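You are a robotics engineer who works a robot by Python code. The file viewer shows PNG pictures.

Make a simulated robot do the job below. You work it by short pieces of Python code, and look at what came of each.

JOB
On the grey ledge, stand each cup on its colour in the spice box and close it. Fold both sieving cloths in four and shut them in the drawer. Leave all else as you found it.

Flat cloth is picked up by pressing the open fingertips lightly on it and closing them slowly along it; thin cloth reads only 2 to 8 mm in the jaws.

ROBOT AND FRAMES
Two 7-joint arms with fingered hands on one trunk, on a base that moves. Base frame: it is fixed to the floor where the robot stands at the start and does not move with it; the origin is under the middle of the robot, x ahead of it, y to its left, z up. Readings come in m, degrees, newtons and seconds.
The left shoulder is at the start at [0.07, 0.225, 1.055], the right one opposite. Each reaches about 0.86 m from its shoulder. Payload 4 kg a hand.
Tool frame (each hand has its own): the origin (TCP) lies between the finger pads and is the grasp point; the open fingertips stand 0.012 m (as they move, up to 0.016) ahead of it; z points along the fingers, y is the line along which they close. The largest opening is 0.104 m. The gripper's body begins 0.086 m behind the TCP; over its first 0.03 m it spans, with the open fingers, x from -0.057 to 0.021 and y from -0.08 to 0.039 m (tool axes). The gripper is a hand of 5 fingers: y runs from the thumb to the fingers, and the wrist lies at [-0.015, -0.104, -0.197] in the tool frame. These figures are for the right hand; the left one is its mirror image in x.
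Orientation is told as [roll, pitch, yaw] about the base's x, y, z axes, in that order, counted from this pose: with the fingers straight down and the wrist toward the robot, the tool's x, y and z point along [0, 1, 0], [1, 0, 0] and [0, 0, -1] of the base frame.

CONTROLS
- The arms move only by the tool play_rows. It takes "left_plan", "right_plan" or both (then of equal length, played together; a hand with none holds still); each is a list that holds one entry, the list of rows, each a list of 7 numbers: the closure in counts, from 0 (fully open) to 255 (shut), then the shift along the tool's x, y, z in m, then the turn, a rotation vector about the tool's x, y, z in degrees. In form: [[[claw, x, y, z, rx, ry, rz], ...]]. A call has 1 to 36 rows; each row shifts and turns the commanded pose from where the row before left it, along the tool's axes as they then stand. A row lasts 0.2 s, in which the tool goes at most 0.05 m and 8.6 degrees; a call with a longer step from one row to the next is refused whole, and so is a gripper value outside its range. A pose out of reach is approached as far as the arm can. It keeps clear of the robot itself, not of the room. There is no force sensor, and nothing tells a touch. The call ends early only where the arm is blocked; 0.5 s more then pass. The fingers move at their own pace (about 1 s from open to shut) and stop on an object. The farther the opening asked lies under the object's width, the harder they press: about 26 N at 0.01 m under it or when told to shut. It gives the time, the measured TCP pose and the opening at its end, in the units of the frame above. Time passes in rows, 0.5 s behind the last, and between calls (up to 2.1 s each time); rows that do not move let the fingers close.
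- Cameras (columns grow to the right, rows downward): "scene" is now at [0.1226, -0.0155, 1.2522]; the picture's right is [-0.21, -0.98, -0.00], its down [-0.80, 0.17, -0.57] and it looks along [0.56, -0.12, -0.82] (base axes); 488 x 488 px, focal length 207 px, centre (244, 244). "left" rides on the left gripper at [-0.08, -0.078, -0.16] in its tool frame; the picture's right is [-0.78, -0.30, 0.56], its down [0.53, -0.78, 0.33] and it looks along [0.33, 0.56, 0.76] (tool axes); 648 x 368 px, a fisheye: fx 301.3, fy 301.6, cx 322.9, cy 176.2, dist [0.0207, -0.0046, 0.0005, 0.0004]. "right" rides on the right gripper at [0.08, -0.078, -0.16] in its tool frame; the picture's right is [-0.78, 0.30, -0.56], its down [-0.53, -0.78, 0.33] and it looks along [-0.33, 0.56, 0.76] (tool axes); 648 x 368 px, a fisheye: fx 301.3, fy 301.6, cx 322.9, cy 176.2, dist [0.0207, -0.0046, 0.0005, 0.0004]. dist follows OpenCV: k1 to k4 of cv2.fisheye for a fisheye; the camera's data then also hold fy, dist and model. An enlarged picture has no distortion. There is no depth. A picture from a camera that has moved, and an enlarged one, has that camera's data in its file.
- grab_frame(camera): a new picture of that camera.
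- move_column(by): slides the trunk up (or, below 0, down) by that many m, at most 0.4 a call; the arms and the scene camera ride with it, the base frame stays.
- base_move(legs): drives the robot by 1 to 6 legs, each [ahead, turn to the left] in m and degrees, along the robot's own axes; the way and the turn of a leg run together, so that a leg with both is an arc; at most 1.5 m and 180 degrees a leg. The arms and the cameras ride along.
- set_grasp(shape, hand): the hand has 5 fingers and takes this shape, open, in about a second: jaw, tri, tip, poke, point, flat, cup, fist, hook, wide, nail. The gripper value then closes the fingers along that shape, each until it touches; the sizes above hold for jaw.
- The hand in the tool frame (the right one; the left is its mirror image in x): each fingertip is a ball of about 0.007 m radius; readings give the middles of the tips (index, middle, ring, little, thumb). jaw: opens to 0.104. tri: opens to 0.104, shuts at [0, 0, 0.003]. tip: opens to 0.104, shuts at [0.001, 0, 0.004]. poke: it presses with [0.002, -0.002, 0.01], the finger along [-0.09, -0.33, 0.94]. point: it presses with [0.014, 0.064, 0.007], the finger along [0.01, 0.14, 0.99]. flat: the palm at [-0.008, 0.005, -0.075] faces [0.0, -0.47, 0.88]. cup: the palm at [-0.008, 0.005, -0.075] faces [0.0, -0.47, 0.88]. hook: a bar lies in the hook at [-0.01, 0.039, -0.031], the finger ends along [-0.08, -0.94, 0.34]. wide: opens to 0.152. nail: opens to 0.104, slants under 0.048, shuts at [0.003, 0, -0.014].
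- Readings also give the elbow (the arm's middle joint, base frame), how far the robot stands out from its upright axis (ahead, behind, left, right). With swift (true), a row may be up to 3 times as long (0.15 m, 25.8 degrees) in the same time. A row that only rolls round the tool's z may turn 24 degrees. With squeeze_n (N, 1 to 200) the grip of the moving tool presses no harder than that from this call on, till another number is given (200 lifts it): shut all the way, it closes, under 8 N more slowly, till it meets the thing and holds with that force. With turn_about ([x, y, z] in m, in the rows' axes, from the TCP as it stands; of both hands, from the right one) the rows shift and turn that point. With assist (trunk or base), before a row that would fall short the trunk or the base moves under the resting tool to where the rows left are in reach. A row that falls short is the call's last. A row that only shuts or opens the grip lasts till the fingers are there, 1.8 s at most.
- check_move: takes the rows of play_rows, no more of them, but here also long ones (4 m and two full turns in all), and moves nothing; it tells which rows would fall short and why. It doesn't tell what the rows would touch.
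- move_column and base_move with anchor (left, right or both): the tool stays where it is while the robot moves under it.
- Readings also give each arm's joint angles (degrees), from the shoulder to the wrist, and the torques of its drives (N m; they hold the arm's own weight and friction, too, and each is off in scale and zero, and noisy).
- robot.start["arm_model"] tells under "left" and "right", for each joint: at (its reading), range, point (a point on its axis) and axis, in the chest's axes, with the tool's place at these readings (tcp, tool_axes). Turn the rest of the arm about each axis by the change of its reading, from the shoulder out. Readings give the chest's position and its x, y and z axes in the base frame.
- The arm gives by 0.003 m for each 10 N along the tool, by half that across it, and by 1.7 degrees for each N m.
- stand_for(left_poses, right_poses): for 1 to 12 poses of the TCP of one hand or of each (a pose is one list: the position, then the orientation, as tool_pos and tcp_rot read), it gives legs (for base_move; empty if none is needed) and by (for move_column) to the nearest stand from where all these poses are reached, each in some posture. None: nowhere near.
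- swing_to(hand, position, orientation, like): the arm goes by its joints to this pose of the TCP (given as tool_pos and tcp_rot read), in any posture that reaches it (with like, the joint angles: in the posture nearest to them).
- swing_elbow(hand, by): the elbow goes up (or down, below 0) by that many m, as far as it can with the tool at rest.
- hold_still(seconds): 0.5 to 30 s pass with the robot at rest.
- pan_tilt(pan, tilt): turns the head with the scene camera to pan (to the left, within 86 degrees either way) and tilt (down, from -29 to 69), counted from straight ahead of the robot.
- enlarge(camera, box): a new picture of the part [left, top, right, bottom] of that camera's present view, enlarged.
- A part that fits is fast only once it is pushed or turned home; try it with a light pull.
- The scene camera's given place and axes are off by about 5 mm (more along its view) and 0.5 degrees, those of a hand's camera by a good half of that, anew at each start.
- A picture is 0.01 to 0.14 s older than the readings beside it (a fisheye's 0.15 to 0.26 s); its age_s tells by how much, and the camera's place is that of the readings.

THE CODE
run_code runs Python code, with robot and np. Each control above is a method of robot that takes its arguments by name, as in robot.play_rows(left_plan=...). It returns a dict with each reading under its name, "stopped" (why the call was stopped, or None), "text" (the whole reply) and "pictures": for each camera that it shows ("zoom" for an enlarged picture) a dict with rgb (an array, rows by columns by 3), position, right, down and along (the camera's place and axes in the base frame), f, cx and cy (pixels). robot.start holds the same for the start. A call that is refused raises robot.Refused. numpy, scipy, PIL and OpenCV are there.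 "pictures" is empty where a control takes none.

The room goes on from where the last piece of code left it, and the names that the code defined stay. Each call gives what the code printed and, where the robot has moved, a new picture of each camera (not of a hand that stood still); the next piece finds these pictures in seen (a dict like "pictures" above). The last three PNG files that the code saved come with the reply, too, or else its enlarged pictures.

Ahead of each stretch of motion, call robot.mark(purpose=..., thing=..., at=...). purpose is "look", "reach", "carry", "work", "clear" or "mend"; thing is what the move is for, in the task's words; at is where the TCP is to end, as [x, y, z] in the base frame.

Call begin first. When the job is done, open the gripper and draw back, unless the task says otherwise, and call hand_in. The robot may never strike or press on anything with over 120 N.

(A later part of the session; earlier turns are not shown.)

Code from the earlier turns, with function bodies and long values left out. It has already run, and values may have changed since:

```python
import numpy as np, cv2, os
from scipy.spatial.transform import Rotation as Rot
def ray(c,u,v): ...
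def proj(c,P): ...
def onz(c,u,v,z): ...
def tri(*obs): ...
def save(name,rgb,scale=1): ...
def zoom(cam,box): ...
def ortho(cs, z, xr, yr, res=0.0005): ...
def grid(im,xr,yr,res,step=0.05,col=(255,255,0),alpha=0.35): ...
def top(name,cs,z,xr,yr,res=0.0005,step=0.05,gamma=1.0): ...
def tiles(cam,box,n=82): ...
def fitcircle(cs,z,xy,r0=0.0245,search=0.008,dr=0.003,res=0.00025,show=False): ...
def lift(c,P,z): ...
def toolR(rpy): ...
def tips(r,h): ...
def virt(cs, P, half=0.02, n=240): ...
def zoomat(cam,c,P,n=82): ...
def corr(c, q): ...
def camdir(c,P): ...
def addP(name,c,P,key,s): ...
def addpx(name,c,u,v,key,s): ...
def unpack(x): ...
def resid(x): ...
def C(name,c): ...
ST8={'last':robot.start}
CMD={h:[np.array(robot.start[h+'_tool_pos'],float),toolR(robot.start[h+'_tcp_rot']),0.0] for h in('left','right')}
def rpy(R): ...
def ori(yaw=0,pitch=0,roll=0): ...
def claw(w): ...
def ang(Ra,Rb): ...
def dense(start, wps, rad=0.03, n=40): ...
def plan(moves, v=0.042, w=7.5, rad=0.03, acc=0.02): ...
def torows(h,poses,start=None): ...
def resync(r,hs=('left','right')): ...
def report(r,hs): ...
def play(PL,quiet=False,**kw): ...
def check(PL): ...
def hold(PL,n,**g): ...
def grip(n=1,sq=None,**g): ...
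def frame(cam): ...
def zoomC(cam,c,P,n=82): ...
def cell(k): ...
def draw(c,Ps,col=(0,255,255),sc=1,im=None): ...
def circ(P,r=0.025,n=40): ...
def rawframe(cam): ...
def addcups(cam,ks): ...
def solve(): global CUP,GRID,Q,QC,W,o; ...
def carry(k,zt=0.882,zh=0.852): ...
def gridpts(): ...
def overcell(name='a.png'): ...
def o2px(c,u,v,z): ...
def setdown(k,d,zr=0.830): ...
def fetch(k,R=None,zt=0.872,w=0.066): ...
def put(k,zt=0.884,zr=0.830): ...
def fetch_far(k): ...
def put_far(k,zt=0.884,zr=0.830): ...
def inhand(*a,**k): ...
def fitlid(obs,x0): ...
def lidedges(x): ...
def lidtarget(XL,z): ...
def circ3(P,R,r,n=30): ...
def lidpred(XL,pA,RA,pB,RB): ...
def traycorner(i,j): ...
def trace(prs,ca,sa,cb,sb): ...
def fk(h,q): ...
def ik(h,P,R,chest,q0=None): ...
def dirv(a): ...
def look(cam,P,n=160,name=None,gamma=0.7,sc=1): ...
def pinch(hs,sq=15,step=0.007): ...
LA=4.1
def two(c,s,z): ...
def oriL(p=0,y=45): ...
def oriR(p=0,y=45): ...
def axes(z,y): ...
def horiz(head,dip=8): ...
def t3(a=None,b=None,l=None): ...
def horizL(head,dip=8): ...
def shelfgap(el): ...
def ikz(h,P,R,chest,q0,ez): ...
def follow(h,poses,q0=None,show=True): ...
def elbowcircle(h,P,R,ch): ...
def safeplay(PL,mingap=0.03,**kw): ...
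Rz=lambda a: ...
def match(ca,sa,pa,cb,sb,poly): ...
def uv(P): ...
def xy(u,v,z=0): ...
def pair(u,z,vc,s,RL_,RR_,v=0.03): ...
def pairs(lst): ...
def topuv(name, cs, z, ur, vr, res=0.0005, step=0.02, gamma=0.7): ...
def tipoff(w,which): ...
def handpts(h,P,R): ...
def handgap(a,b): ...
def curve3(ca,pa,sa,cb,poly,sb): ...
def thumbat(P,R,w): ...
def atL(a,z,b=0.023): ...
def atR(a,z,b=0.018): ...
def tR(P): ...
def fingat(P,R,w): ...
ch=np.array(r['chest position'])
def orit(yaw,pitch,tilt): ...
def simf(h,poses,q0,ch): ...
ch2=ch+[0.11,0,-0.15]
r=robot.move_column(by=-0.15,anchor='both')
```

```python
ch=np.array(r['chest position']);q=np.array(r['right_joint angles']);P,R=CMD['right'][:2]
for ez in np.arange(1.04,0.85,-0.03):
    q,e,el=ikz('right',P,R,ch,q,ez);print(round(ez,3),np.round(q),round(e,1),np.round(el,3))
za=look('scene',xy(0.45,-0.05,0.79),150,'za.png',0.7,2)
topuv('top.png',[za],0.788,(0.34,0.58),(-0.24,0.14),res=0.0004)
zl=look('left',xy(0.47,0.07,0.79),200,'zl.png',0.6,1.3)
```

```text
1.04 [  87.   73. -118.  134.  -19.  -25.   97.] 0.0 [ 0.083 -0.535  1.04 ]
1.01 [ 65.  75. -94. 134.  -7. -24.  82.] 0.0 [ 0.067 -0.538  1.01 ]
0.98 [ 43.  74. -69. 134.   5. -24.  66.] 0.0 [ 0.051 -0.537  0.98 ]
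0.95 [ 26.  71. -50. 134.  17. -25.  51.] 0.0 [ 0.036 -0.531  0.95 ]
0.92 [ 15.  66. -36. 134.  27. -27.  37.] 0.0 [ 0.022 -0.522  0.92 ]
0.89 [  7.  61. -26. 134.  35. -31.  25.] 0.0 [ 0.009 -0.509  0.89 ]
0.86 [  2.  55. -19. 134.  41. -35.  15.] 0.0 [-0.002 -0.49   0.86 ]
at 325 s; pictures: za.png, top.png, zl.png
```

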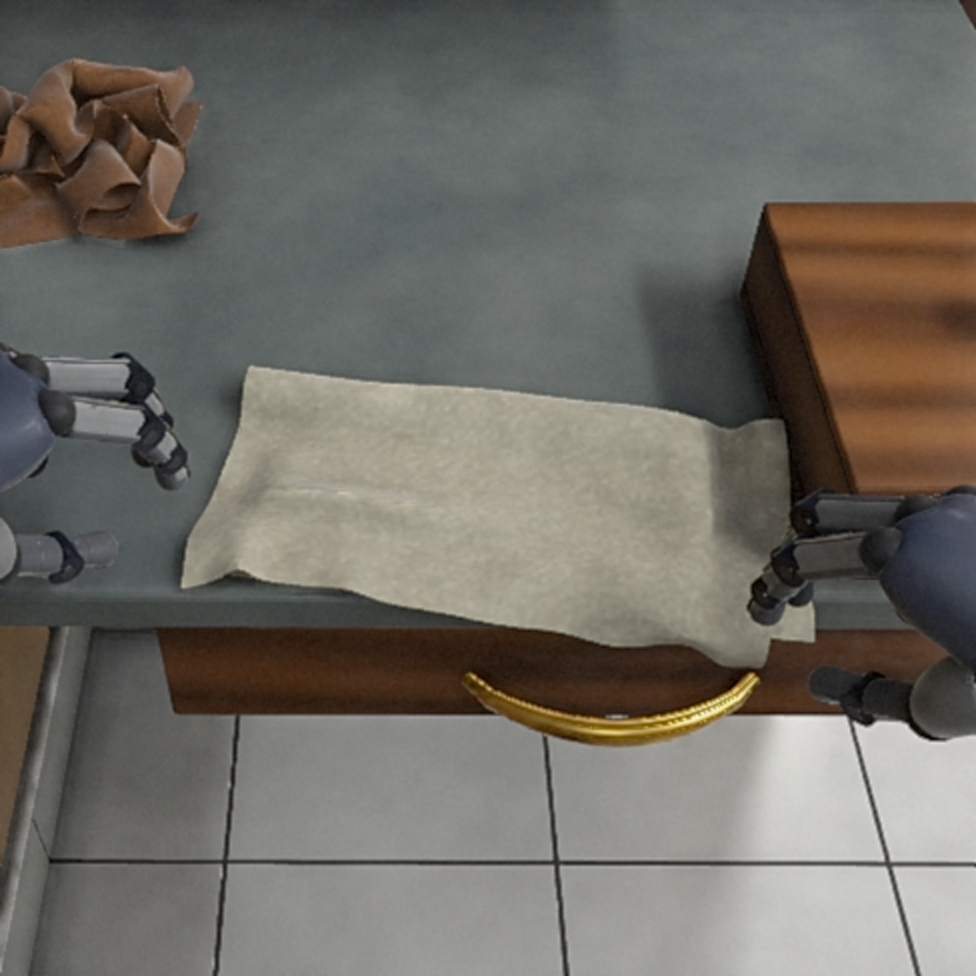

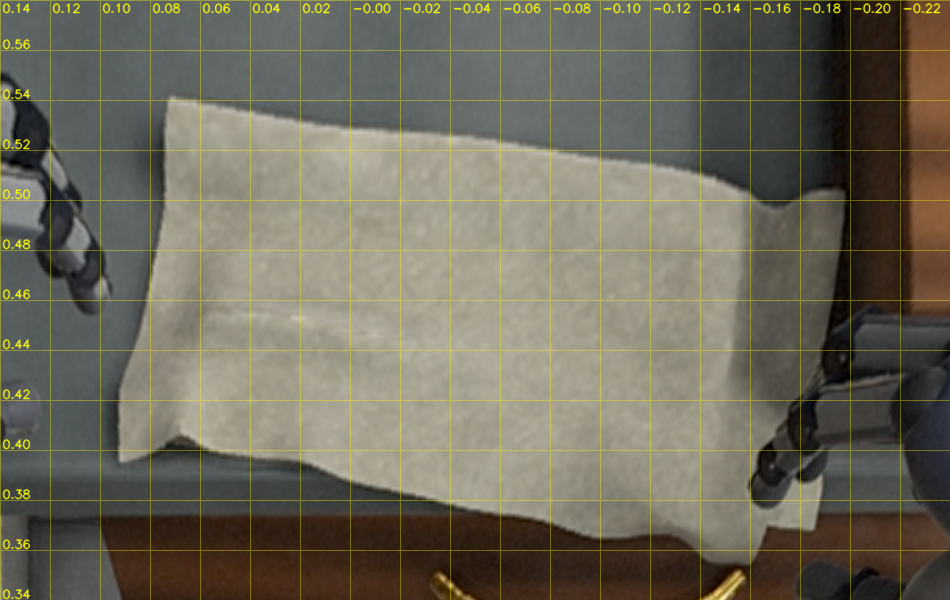

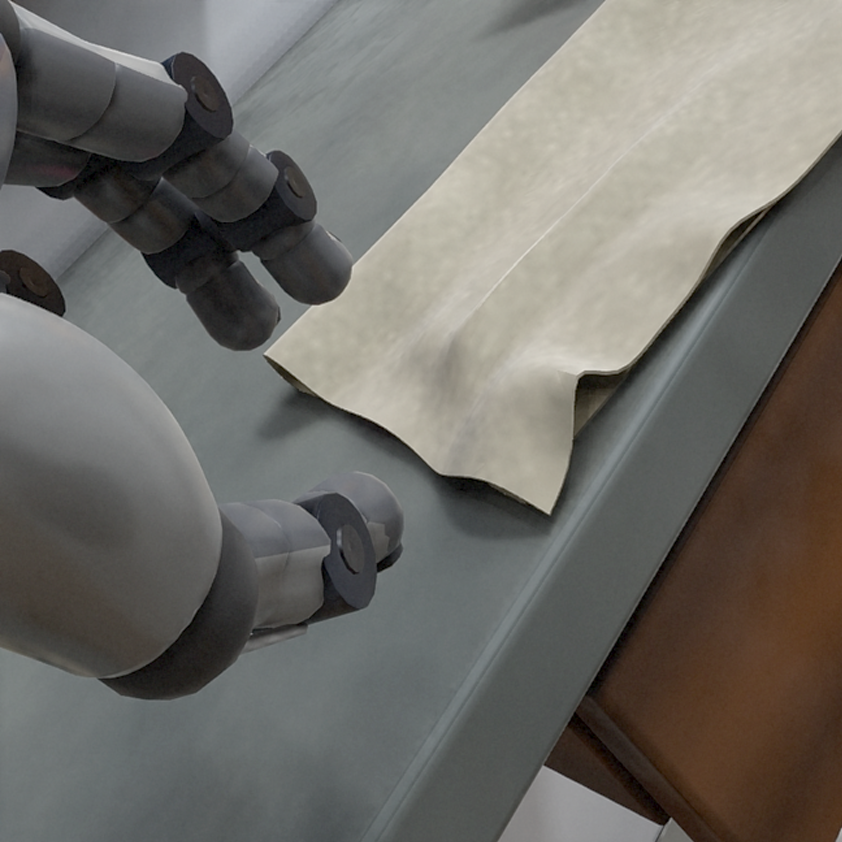

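```python
LAd=np.degrees(LA) if abs(LA)<1 else LA;print(LAd)
hd=83.5+LAd
def tiltU(R,deg):  # lean the wrist toward the robot (deg>0) about the closing axis
    for s in (1,-1):
        Q=R@Rot.from_euler('y',s*abs(deg),degrees=True).as_matrix()
        if np.sign(Q[0,2]-R[0,2])==np.sign(deg): return Q
RN=tiltU(ori(hd,-1.5),6);RF=tiltU(ori(hd-180,-1.5),-5)
PN=xy(0.4226,0.058,0.797);PF=xy(0.5086,0.046,0.797)
wr=[(xy(0.375,-0.09,0.865),ori(55,-24),claw(0.028),None),(PN+[-0.008,-0.01,0.05],tiltU(ori(hd-3,-3),8),claw(0.028),None),(PN+[0,0,0.012],RN,claw(0.028),0.012)]
wl=[(xy(0.46,0.10,0.865),ori(-68,-20),claw(0.028),None),(PF+[0.008,0.005,0.045],tiltU(ori(hd-178,-3),-5),claw(0.028),None),(PF+[0,0,0.012],RF,claw(0.028),0.012)]
PL=plan({'right':wr,'left':wl},rad=0.02);print(len(PL['left']))
q0=ikz('right',CMD['right'][0],CMD['right'][1],ch,[15,66,-36,134,27,-27,37],0.92)[0]
o=simf('right',PL['right'],q0,ch);print([np.round(o[k][0]) for k in (4,8,-1)],np.round(o[-1][1],2))
o=simf('left',PL['left'],r['left_joint angles'],ch);print(np.round(o[-1][0]),np.round(o[-1][1],2),min(shelfgap(e) for q,e in o))
```

```text
4.1
14
[array([ 47.,  52., -52., 126.,  61., -46.,  11.]), array([ 66.,  25., -64., 104.,  71., -64., -10.]), array([ 67.,  15., -69.,  89.,  76., -66., -23.])] [ 0.27 -0.29  0.94]
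[ 79.  25. -79.  60. 115. -75. -61.] [0.27 0.35 1.  ] 0.06941842380187285
at 325 s; pictures: none, as the robot has not moved
```

```python
print(np.round([handgap(a,b) for a,b in zip(PL['left'],PL['right'])],3))
```

```text
[0.216 0.194 0.169 0.146 0.122 0.089 0.06  0.045 0.04  0.036 0.035 0.032 0.027 0.024]
at 325 s; pictures: none, as the robot has not moved
```

```python
robot.mark(purpose='reach',thing='beige sieving cloth',at=list(map(float,PN)))
r=robot.swing_elbow(hand='right',by=-0.14);ST8['last']=r;print(r['stopped'],r['right_joint angles'],r['right_elbow'],r['right_tool_pos'])
r=safeplay(PL,squeeze_n=7)
for h in ('left','right'): print(h,r[h+'_joint angles'],r[h+'_elbow'],[(np.round(uv(t),3).tolist(),round(float(t[2]),4)) for t in tips(r,h)[[0,1,4]]])
za=look('scene',xy(0.46,0.04,0.80),80,'za.png',0.7,2)
zl=look('left',xy(0.48,0.06,0.79),240,'zl.png',0.6,1.3)
zb=look('right',xy(0.44,0.06,0.79),240,'zb.png',0.6,1.3)
```

```text
None [15.6, 66.6, -37.1, 134.3, 26.5, -27.5, 38.0] [0.024, -0.523, 0.921] [0.3606, -0.1479, 0.8131]
elbow gap predicted 0.071, worst posture 0.052, end elbow [0.27 0.35 1.  ] [ 80.  25. -79.  60. 115. -75. -61.]
  right pos [0.4163 0.0884 0.808 ] rot [-6.3, -1.5, 87.9] err mm [-1.1  0.3 -1. ] w 0.0267 t 330.9
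  left pos [0.5043 0.082  0.8089] rot [-5.0, -1.8, -92.4] err mm [ 0.3 -0.2 -0.1] w 0.0281 t 330.9
  left elbow [0.276, 0.35, 1.032] gap 0.147
left [86.4, 25.7, -93.3, 60.2, 127.0, -69.4, -65.1] [0.276, 0.35, 1.032] [([0.497, 0.026], 0.8058), ([0.515, 0.024], 0.8046), ([0.511, 0.067], 0.8056)]
right [68.5, 15.5, -70.0, 89.5, 76.9, -64.9, -23.0] [0.273, -0.295, 0.941] [([0.416, 0.08], 0.8033), ([0.433, 0.077], 0.805), ([0.419, 0.037], 0.8046)]
at 331 s; pictures: scene, right, left, za.png, zl.png, zb.png
```

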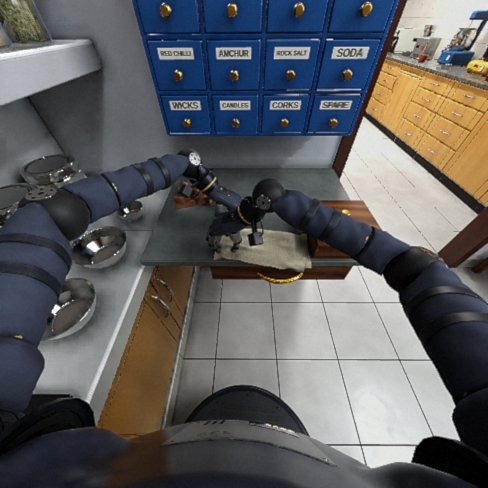

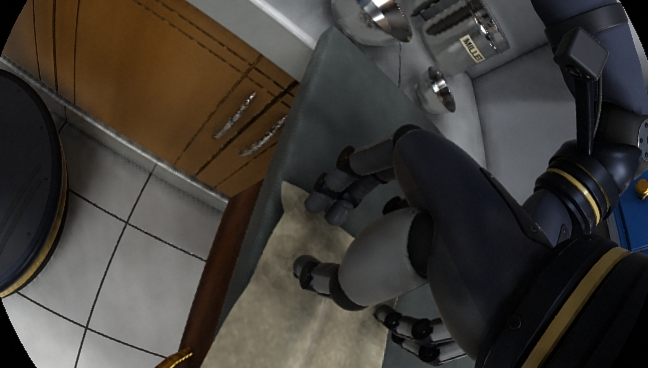

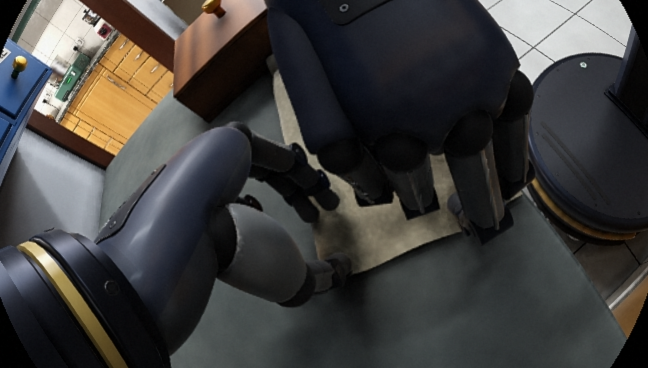

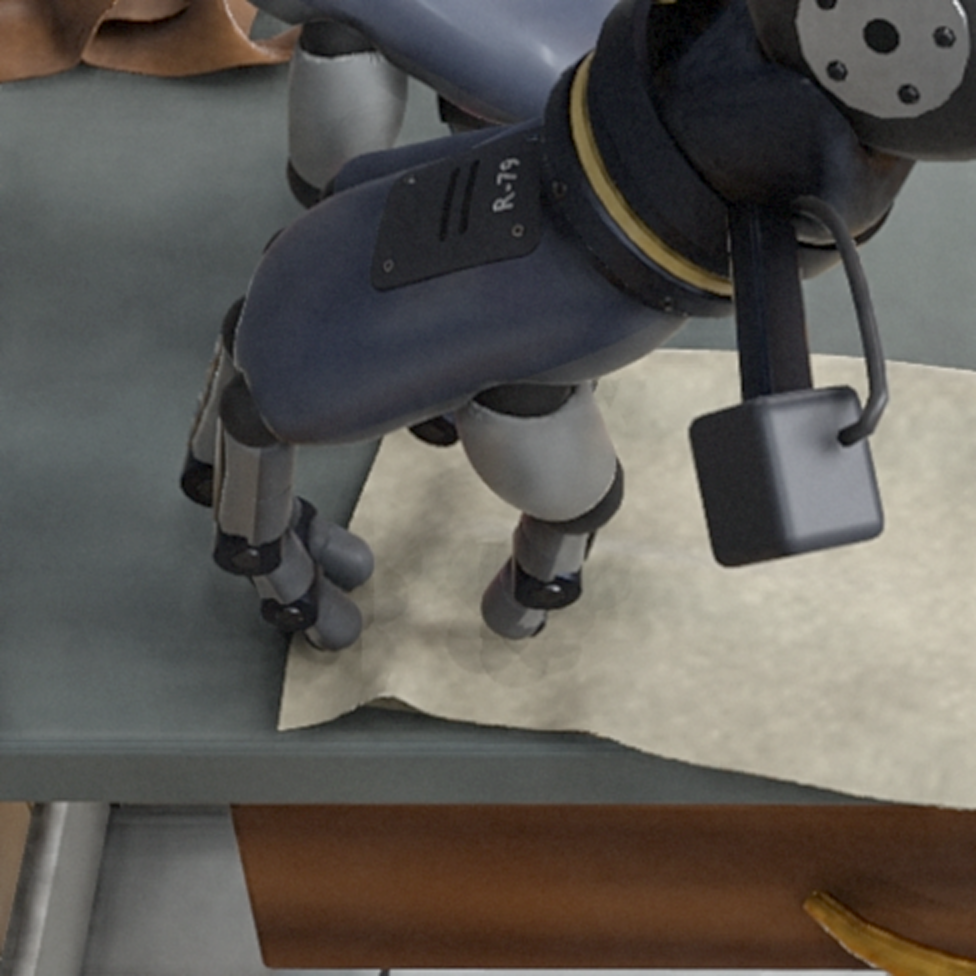

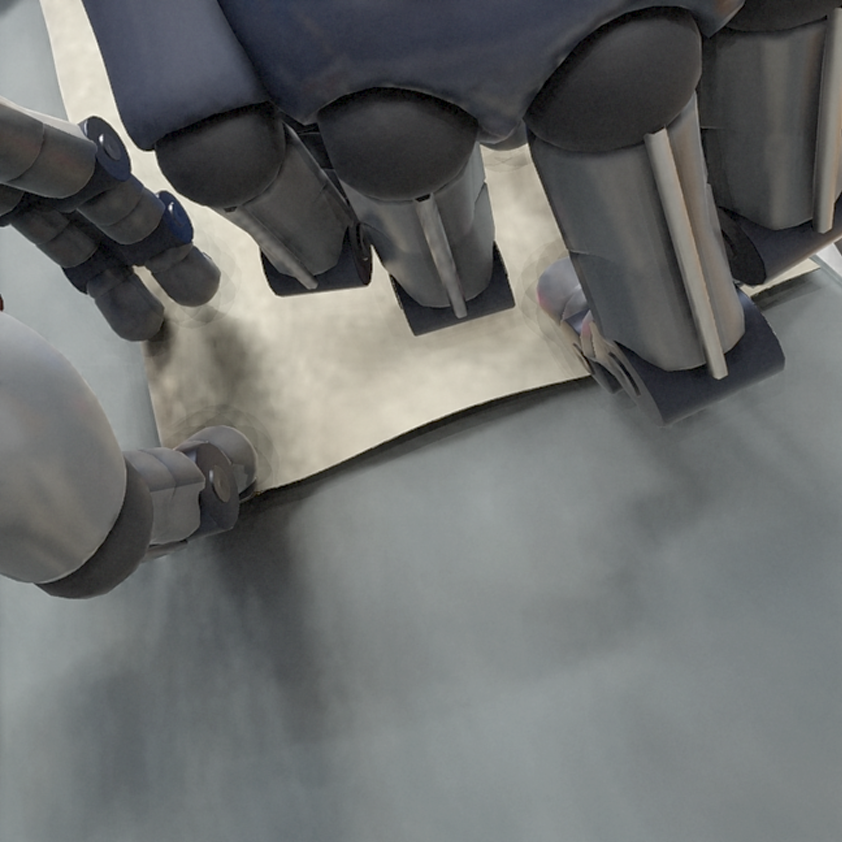

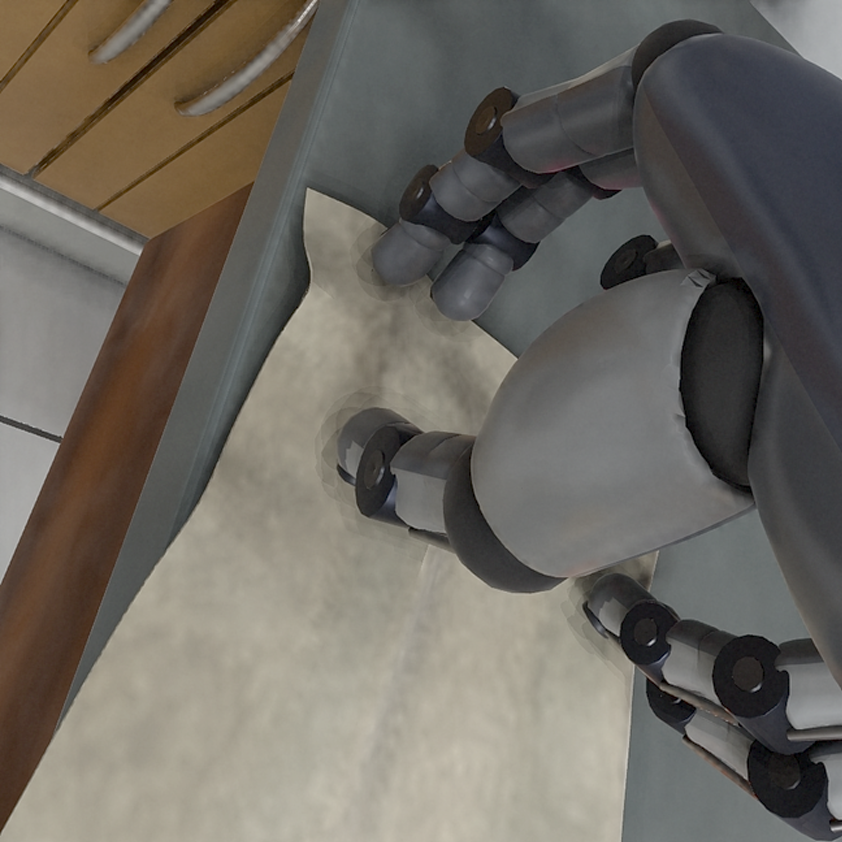

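```python
PN=xy(0.4236,0.0555,0.797);PF=xy(0.5076,0.0455,0.7965)
robot.mark(purpose='reach',thing='beige sieving cloth',at=list(map(float,PN)))
PL=plan({'right':[(PN,RN,None,0.006)],'left':[(PF,RF,None,0.006)]})
n=6
for h,P,R in (('right',PN,RN),('left',PF,RF)):
    PL[h]+=[(P,R,claw(0.028))]+[(P-[0,0,0.001*k/n],R,claw(0.028*(1-k/n))) for k in range(1,n+1)]
    PL[h]+=[PL[h][-1]]*2
r=play(PL,squeeze_n=7)
for h in ('left','right'): print(h,r[h+'_fingertips'],[(np.round(uv(t),3).tolist(),round(float(t[2]),4)) for t in tips(r,h)[[0,1,4]]])
za=look('scene',xy(0.46,0.04,0.80),80,'za.png',0.7,2)
zl=look('left',xy(0.48,0.06,0.79),200,'zl.png',0.6,1.3)
zb=look('right',xy(0.44,0.06,0.79),200,'zb.png',0.6,1.3)
```

```text
right pos [0.4181 0.0864 0.7972] rot [-6.4, -1.7, 87.8] err mm [-0.4  0.8  1.2] w 0.0073 t 334.7
  left pos [0.5026 0.0813 0.7966] rot [-5.0, -1.9, -92.4] err mm [-0.4 -0.4  1.1] w 0.0079 t 334.7
left [[-0.0075, 0.0088, 0.0034], [0.008, 0.0091, 0.0024], [0.0245, -0.0037, -0.066], [0.0368, -0.0065, -0.0707], [-0.0007, -0.0054, 0.0005]] [([0.498, 0.037], 0.7942), ([0.514, 0.035], 0.7938), ([0.507, 0.051], 0.796)]
right [[0.0079, 0.0071, 0.0021], [-0.0093, 0.0074, 0.0021], [-0.0255, -0.0067, -0.0642], [-0.0358, -0.0074, -0.069], [-0.0002, -0.0032, 0.0]] [([0.416, 0.064], 0.7944), ([0.433, 0.063], 0.7964), ([0.423, 0.053], 0.7971)]
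at 336 s; pictures: scene, right, left, za.png, zl.png, zb.png
```

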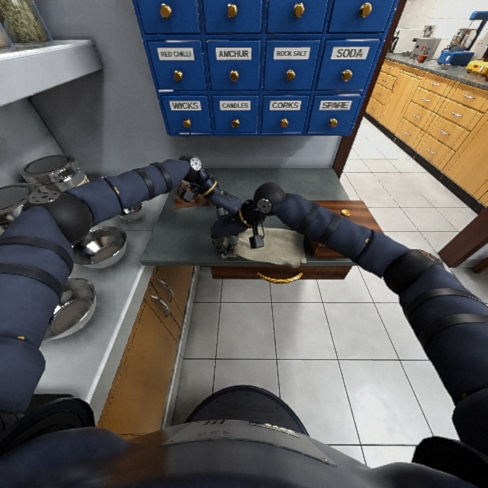

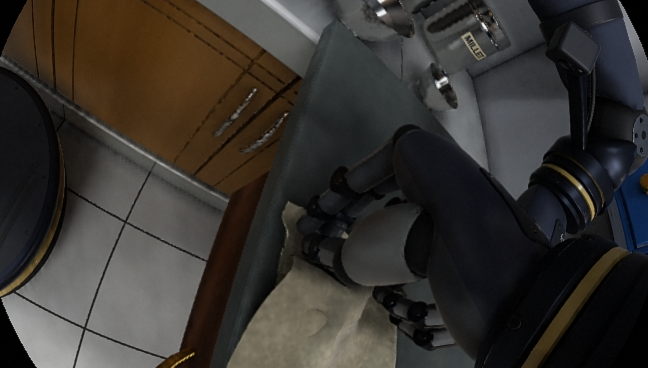

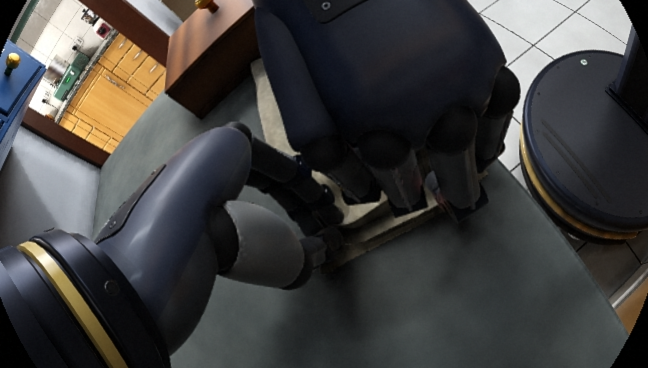

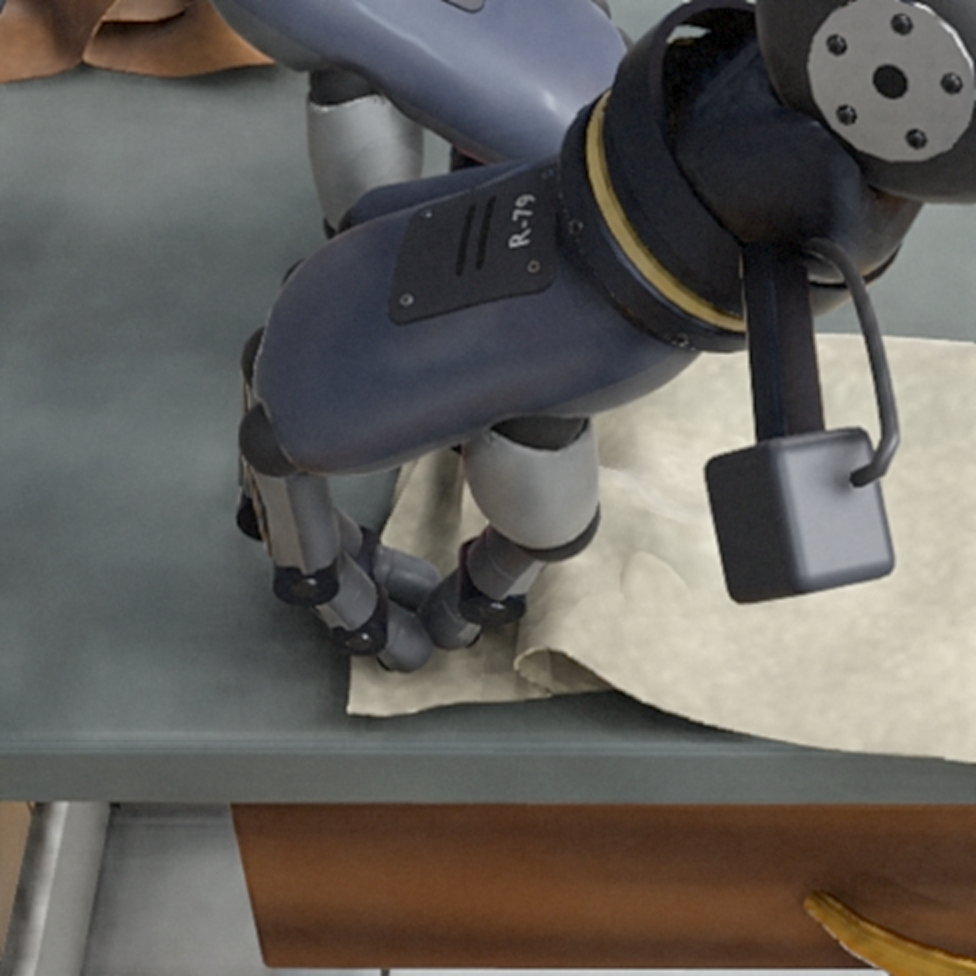

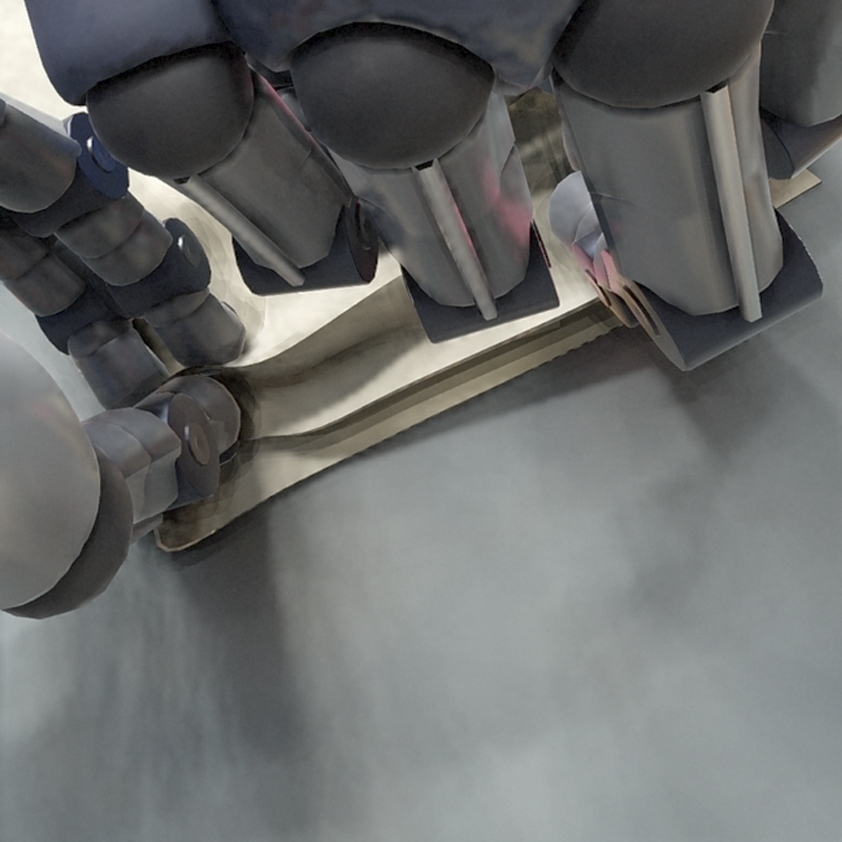

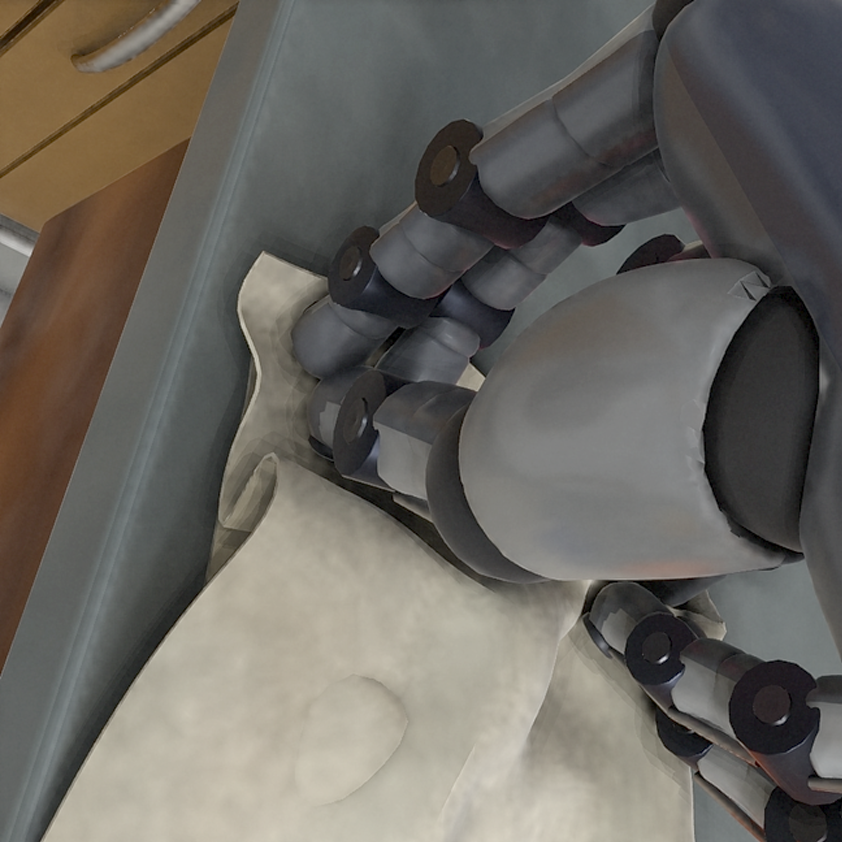

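```python
for n,p in (('bottom far',(172,550)),('bottom mid',(400,432)),('bottom mid2',(600,335)),('corner',(820,182)),('top mid',(450,372)),('top',(300,437))):
    print(n,np.round(uv(onz(zl,p[0]/1.3,p[1]/1.3,0.7875 if 'top' not in n else 0.791)),4))
for n,p in (('corner',(262,252)),('hem',(222,520)),('hem',(207,578))):
    print(n,np.round(uv(onz(zb,p[0]/1.3,p[1]/1.3,0.788)),4))
for n,p in (('corner',(347,713)),('hem',(385,530)),('hem',(600,692))):
    print(n,np.round(uv(onz(za,p[0]/2,p[1]/2,0.788)),4))
z2=look('scene',xy(0.44,-0.08,0.79),110,'z2.png',0.7,2)
topuv('top.png',[z2],0.788,(0.34,0.58),(-0.24,0.14),res=0.0004)
```

```text
bottom far [0.5223 0.0658]
bottom mid [0.4772 0.0705]
bottom mid2 [0.4427 0.075 ]
corner [0.4042 0.0737]
top mid [0.4647 0.0681]
top [0.4916 0.0632]
corner [0.4008 0.0729]
hem [0.4076 0.028 ]
hem [0.4079 0.0192]
corner [0.3999 0.0758]
hem [0.4593 0.0713]
hem [0.4068 0.0153]
at 336 s; pictures: z2.png, top.png
```

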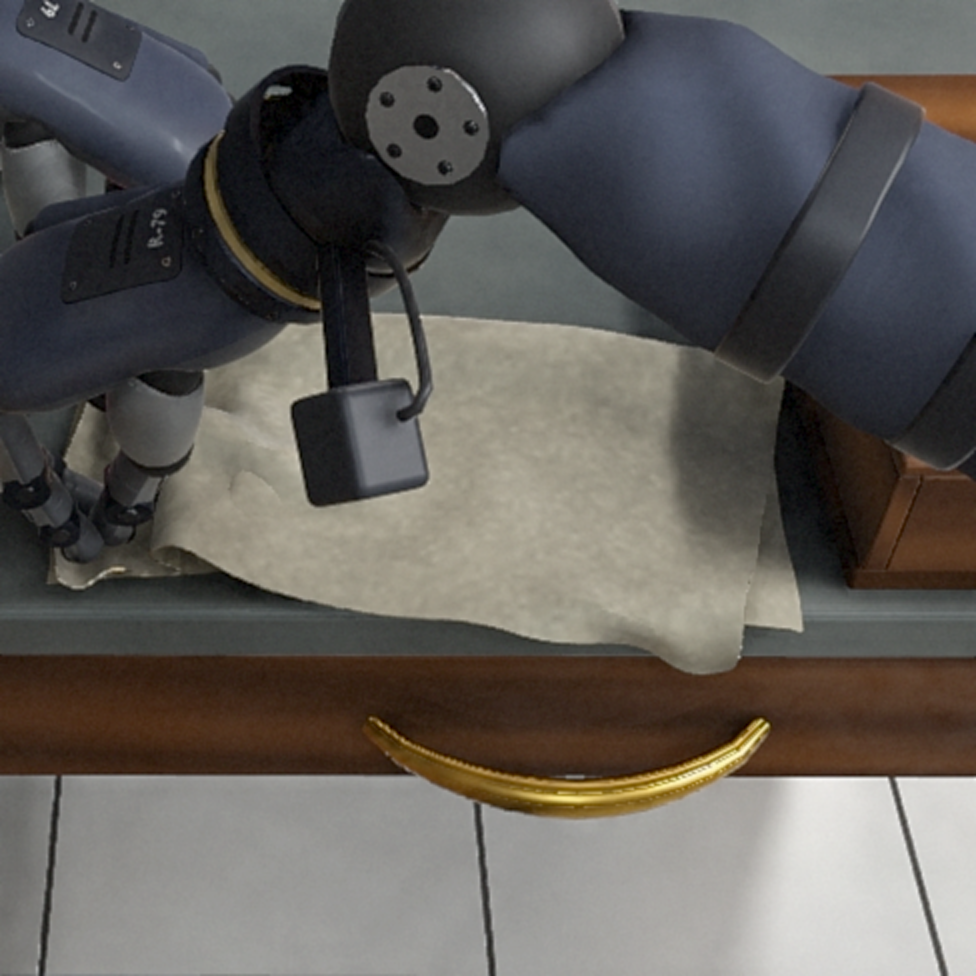

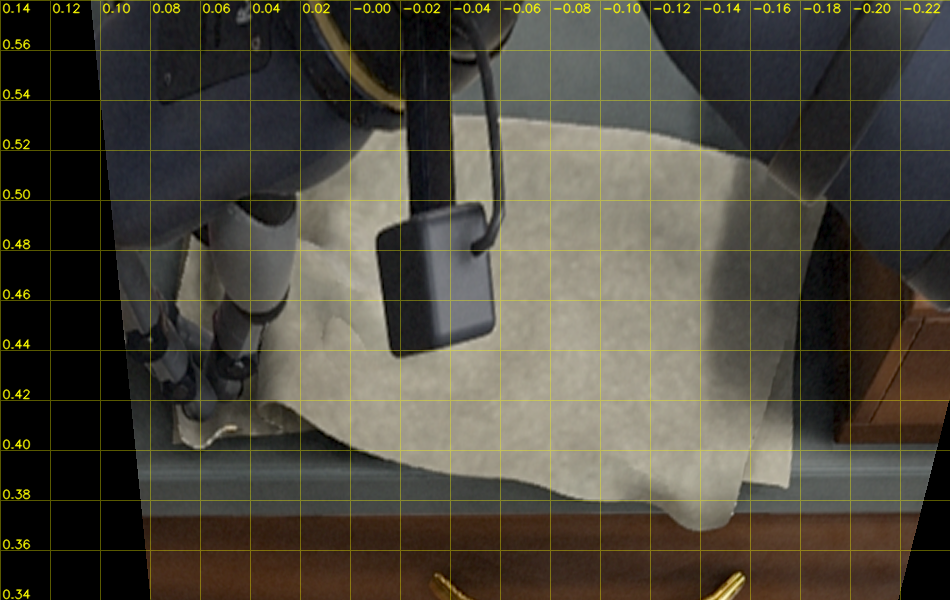

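```python
za=look('scene',xy(0.43,0.04,0.795),45,'za.png',0.6,2)
zl=look('left',xy(0.495,0.045,0.79),110,'zl.png',0.5,1.4)
zb=look('right',xy(0.425,0.04,0.79),140,'zb.png',0.6,1.4)
```

```text
at 336 s; pictures: za.png, zl.png, zb.png
```

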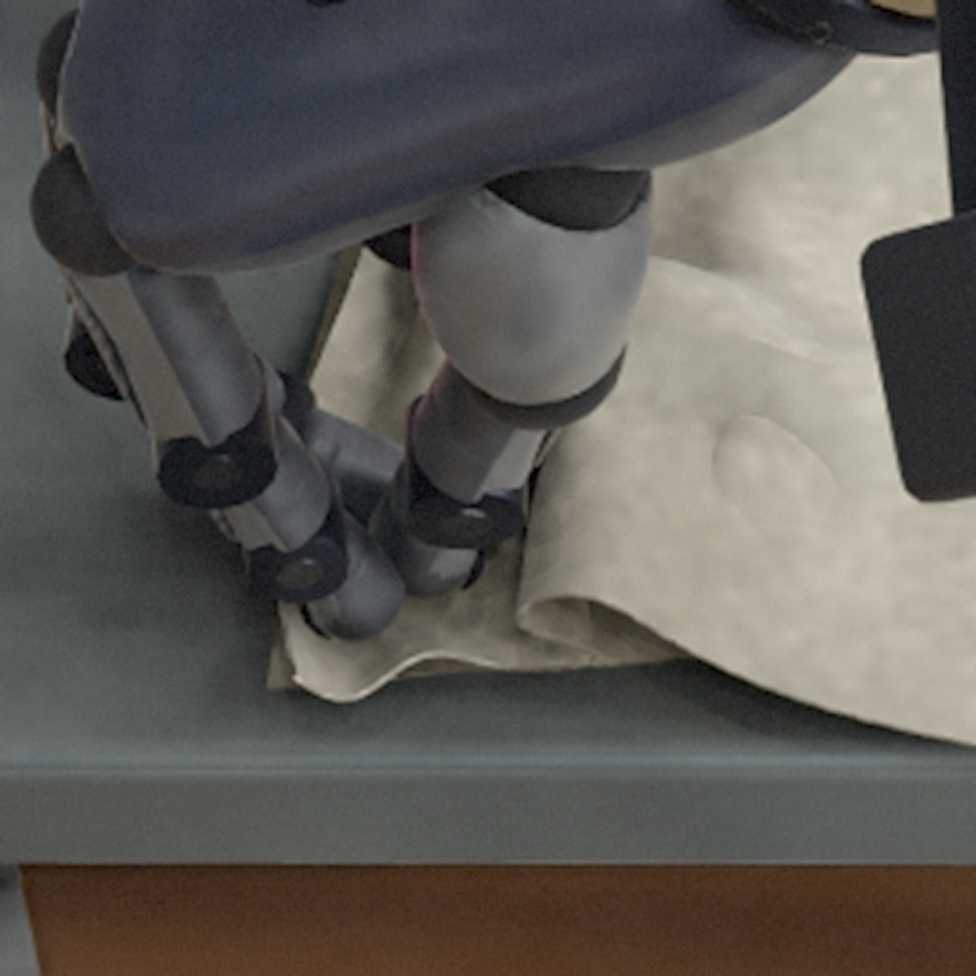

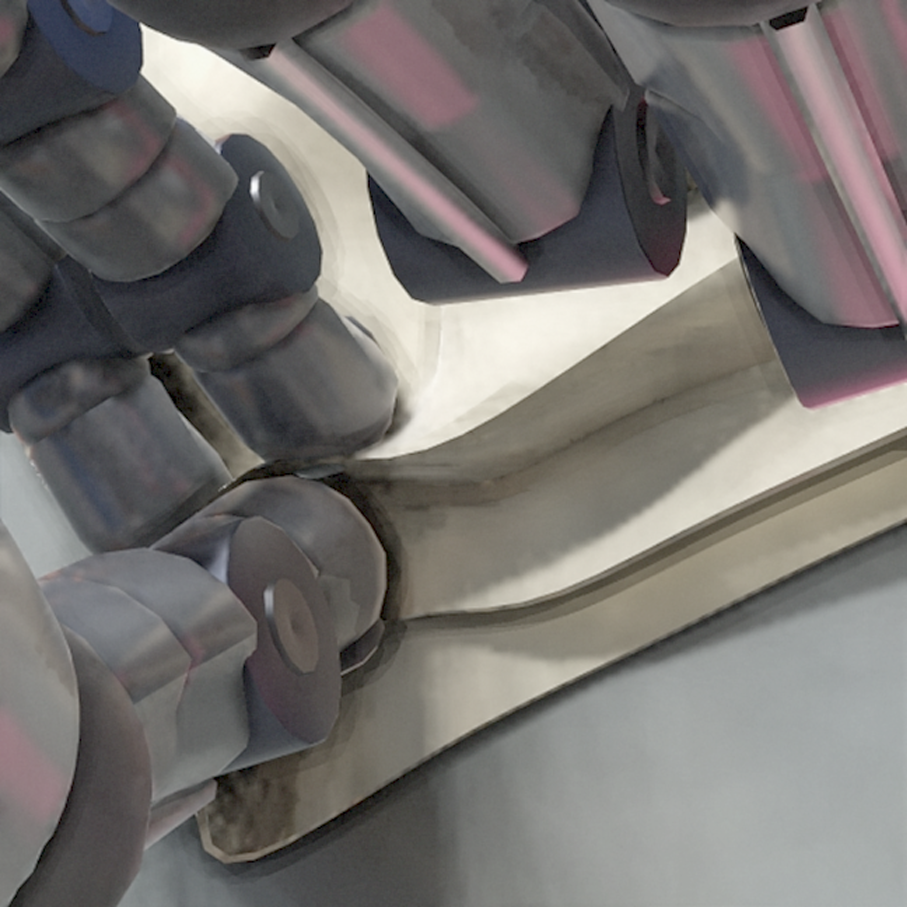

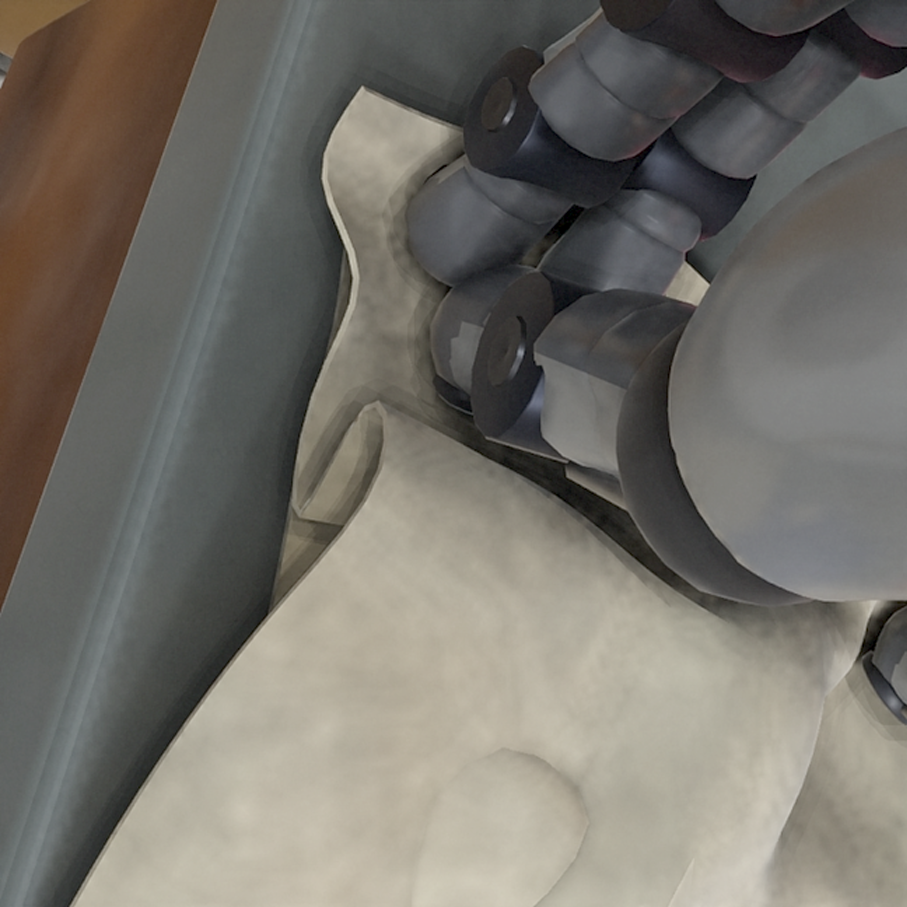

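```python
Un=xy(1,0,0)-xy(0,0,0);Vn=xy(0,1,0)-xy(0,0,0)
Pr=CMD['right'][0].copy();Pl=CMD['left'][0].copy()
RN2=tiltU(ori(hd,-2),1)
wr=[(Pr+0.024*Vn-0.004*Un+[0,0,0.0005],tiltU(ori(hd,-2),3),None,0.008),(Pr+0.046*Vn-0.036*Un+[0,0,0.0005],RN2,None,0.008)]
wl=[(Pl+0.002*Vn-0.003*Un+[0,0,0.007],RF,None,0.008),(Pl+0.021*Vn-0.034*Un+[0,0,0.009],RF,None,0.008)]
PL=plan({'right':wr,'left':wl},rad=0.008);print(len(PL['left']),np.round(min(handgap(a,b) for a,b in zip(PL['left'],PL['right'])),3))
robot.mark(purpose='mend',thing='beige sieving cloth',at=list(map(float,wr[-1][0])))
r=safeplay(PL)
for h in ('left','right'): print(h,r[h+'_fingertips'],[(np.round(uv(t),3).tolist(),round(float(t[2]),4)) for t in tips(r,h)[[0,1,4]]])
za=look('scene',xy(0.43,0.0,0.80),120,'za.png',0.7,2)
zl=look('left',xy(0.45,0.07,0.79),200,'zl.png',0.6,1.3)
zb=look('right',xy(0.41,0.07,0.79),260,'zb.png',0.6,1.3)
```

```text
8 0.015
elbow gap predicted 0.112, worst posture 0.120, end elbow [0.26 0.39 1.03] [ 86.  34. -94.  73. 125. -66. -61.]
  right pos [0.3801 0.1287 0.798 ] rot [-1.7, -2.0, 87.7] err mm [ 0.7 -0.3  1.5] w 0.0 t 337.9
  left pos [0.4673 0.0998 0.8039] rot [-5.0, -1.8, -92.4] err mm [-0.3 -0.4 -0.6] w 0.0066 t 337.9
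  left elbow [0.256, 0.391, 1.035] gap 0.111
left [[-0.0075, 0.0088, 0.0034], [0.0091, 0.0083, 0.0026], [0.0245, -0.0037, -0.066], [0.0368, -0.0065, -0.0707], [-0.0005, -0.0048, 0.0011]] [([0.465, 0.058], 0.8014), ([0.481, 0.057], 0.8008), ([0.473, 0.071], 0.8027)]
right [[0.0087, 0.0025, 0.0033], [-0.0083, 0.0028, 0.0035], [-0.0248, -0.0056, -0.0653], [-0.0378, -0.0058, -0.0708], [-0.0009, -0.0037, 0.0042]] [([0.38, 0.105], 0.7945), ([0.397, 0.103], 0.7948), ([0.389, 0.098], 0.7937)]
at 339 s; pictures: scene, right, left, za.png, zl.png, zb.png
```

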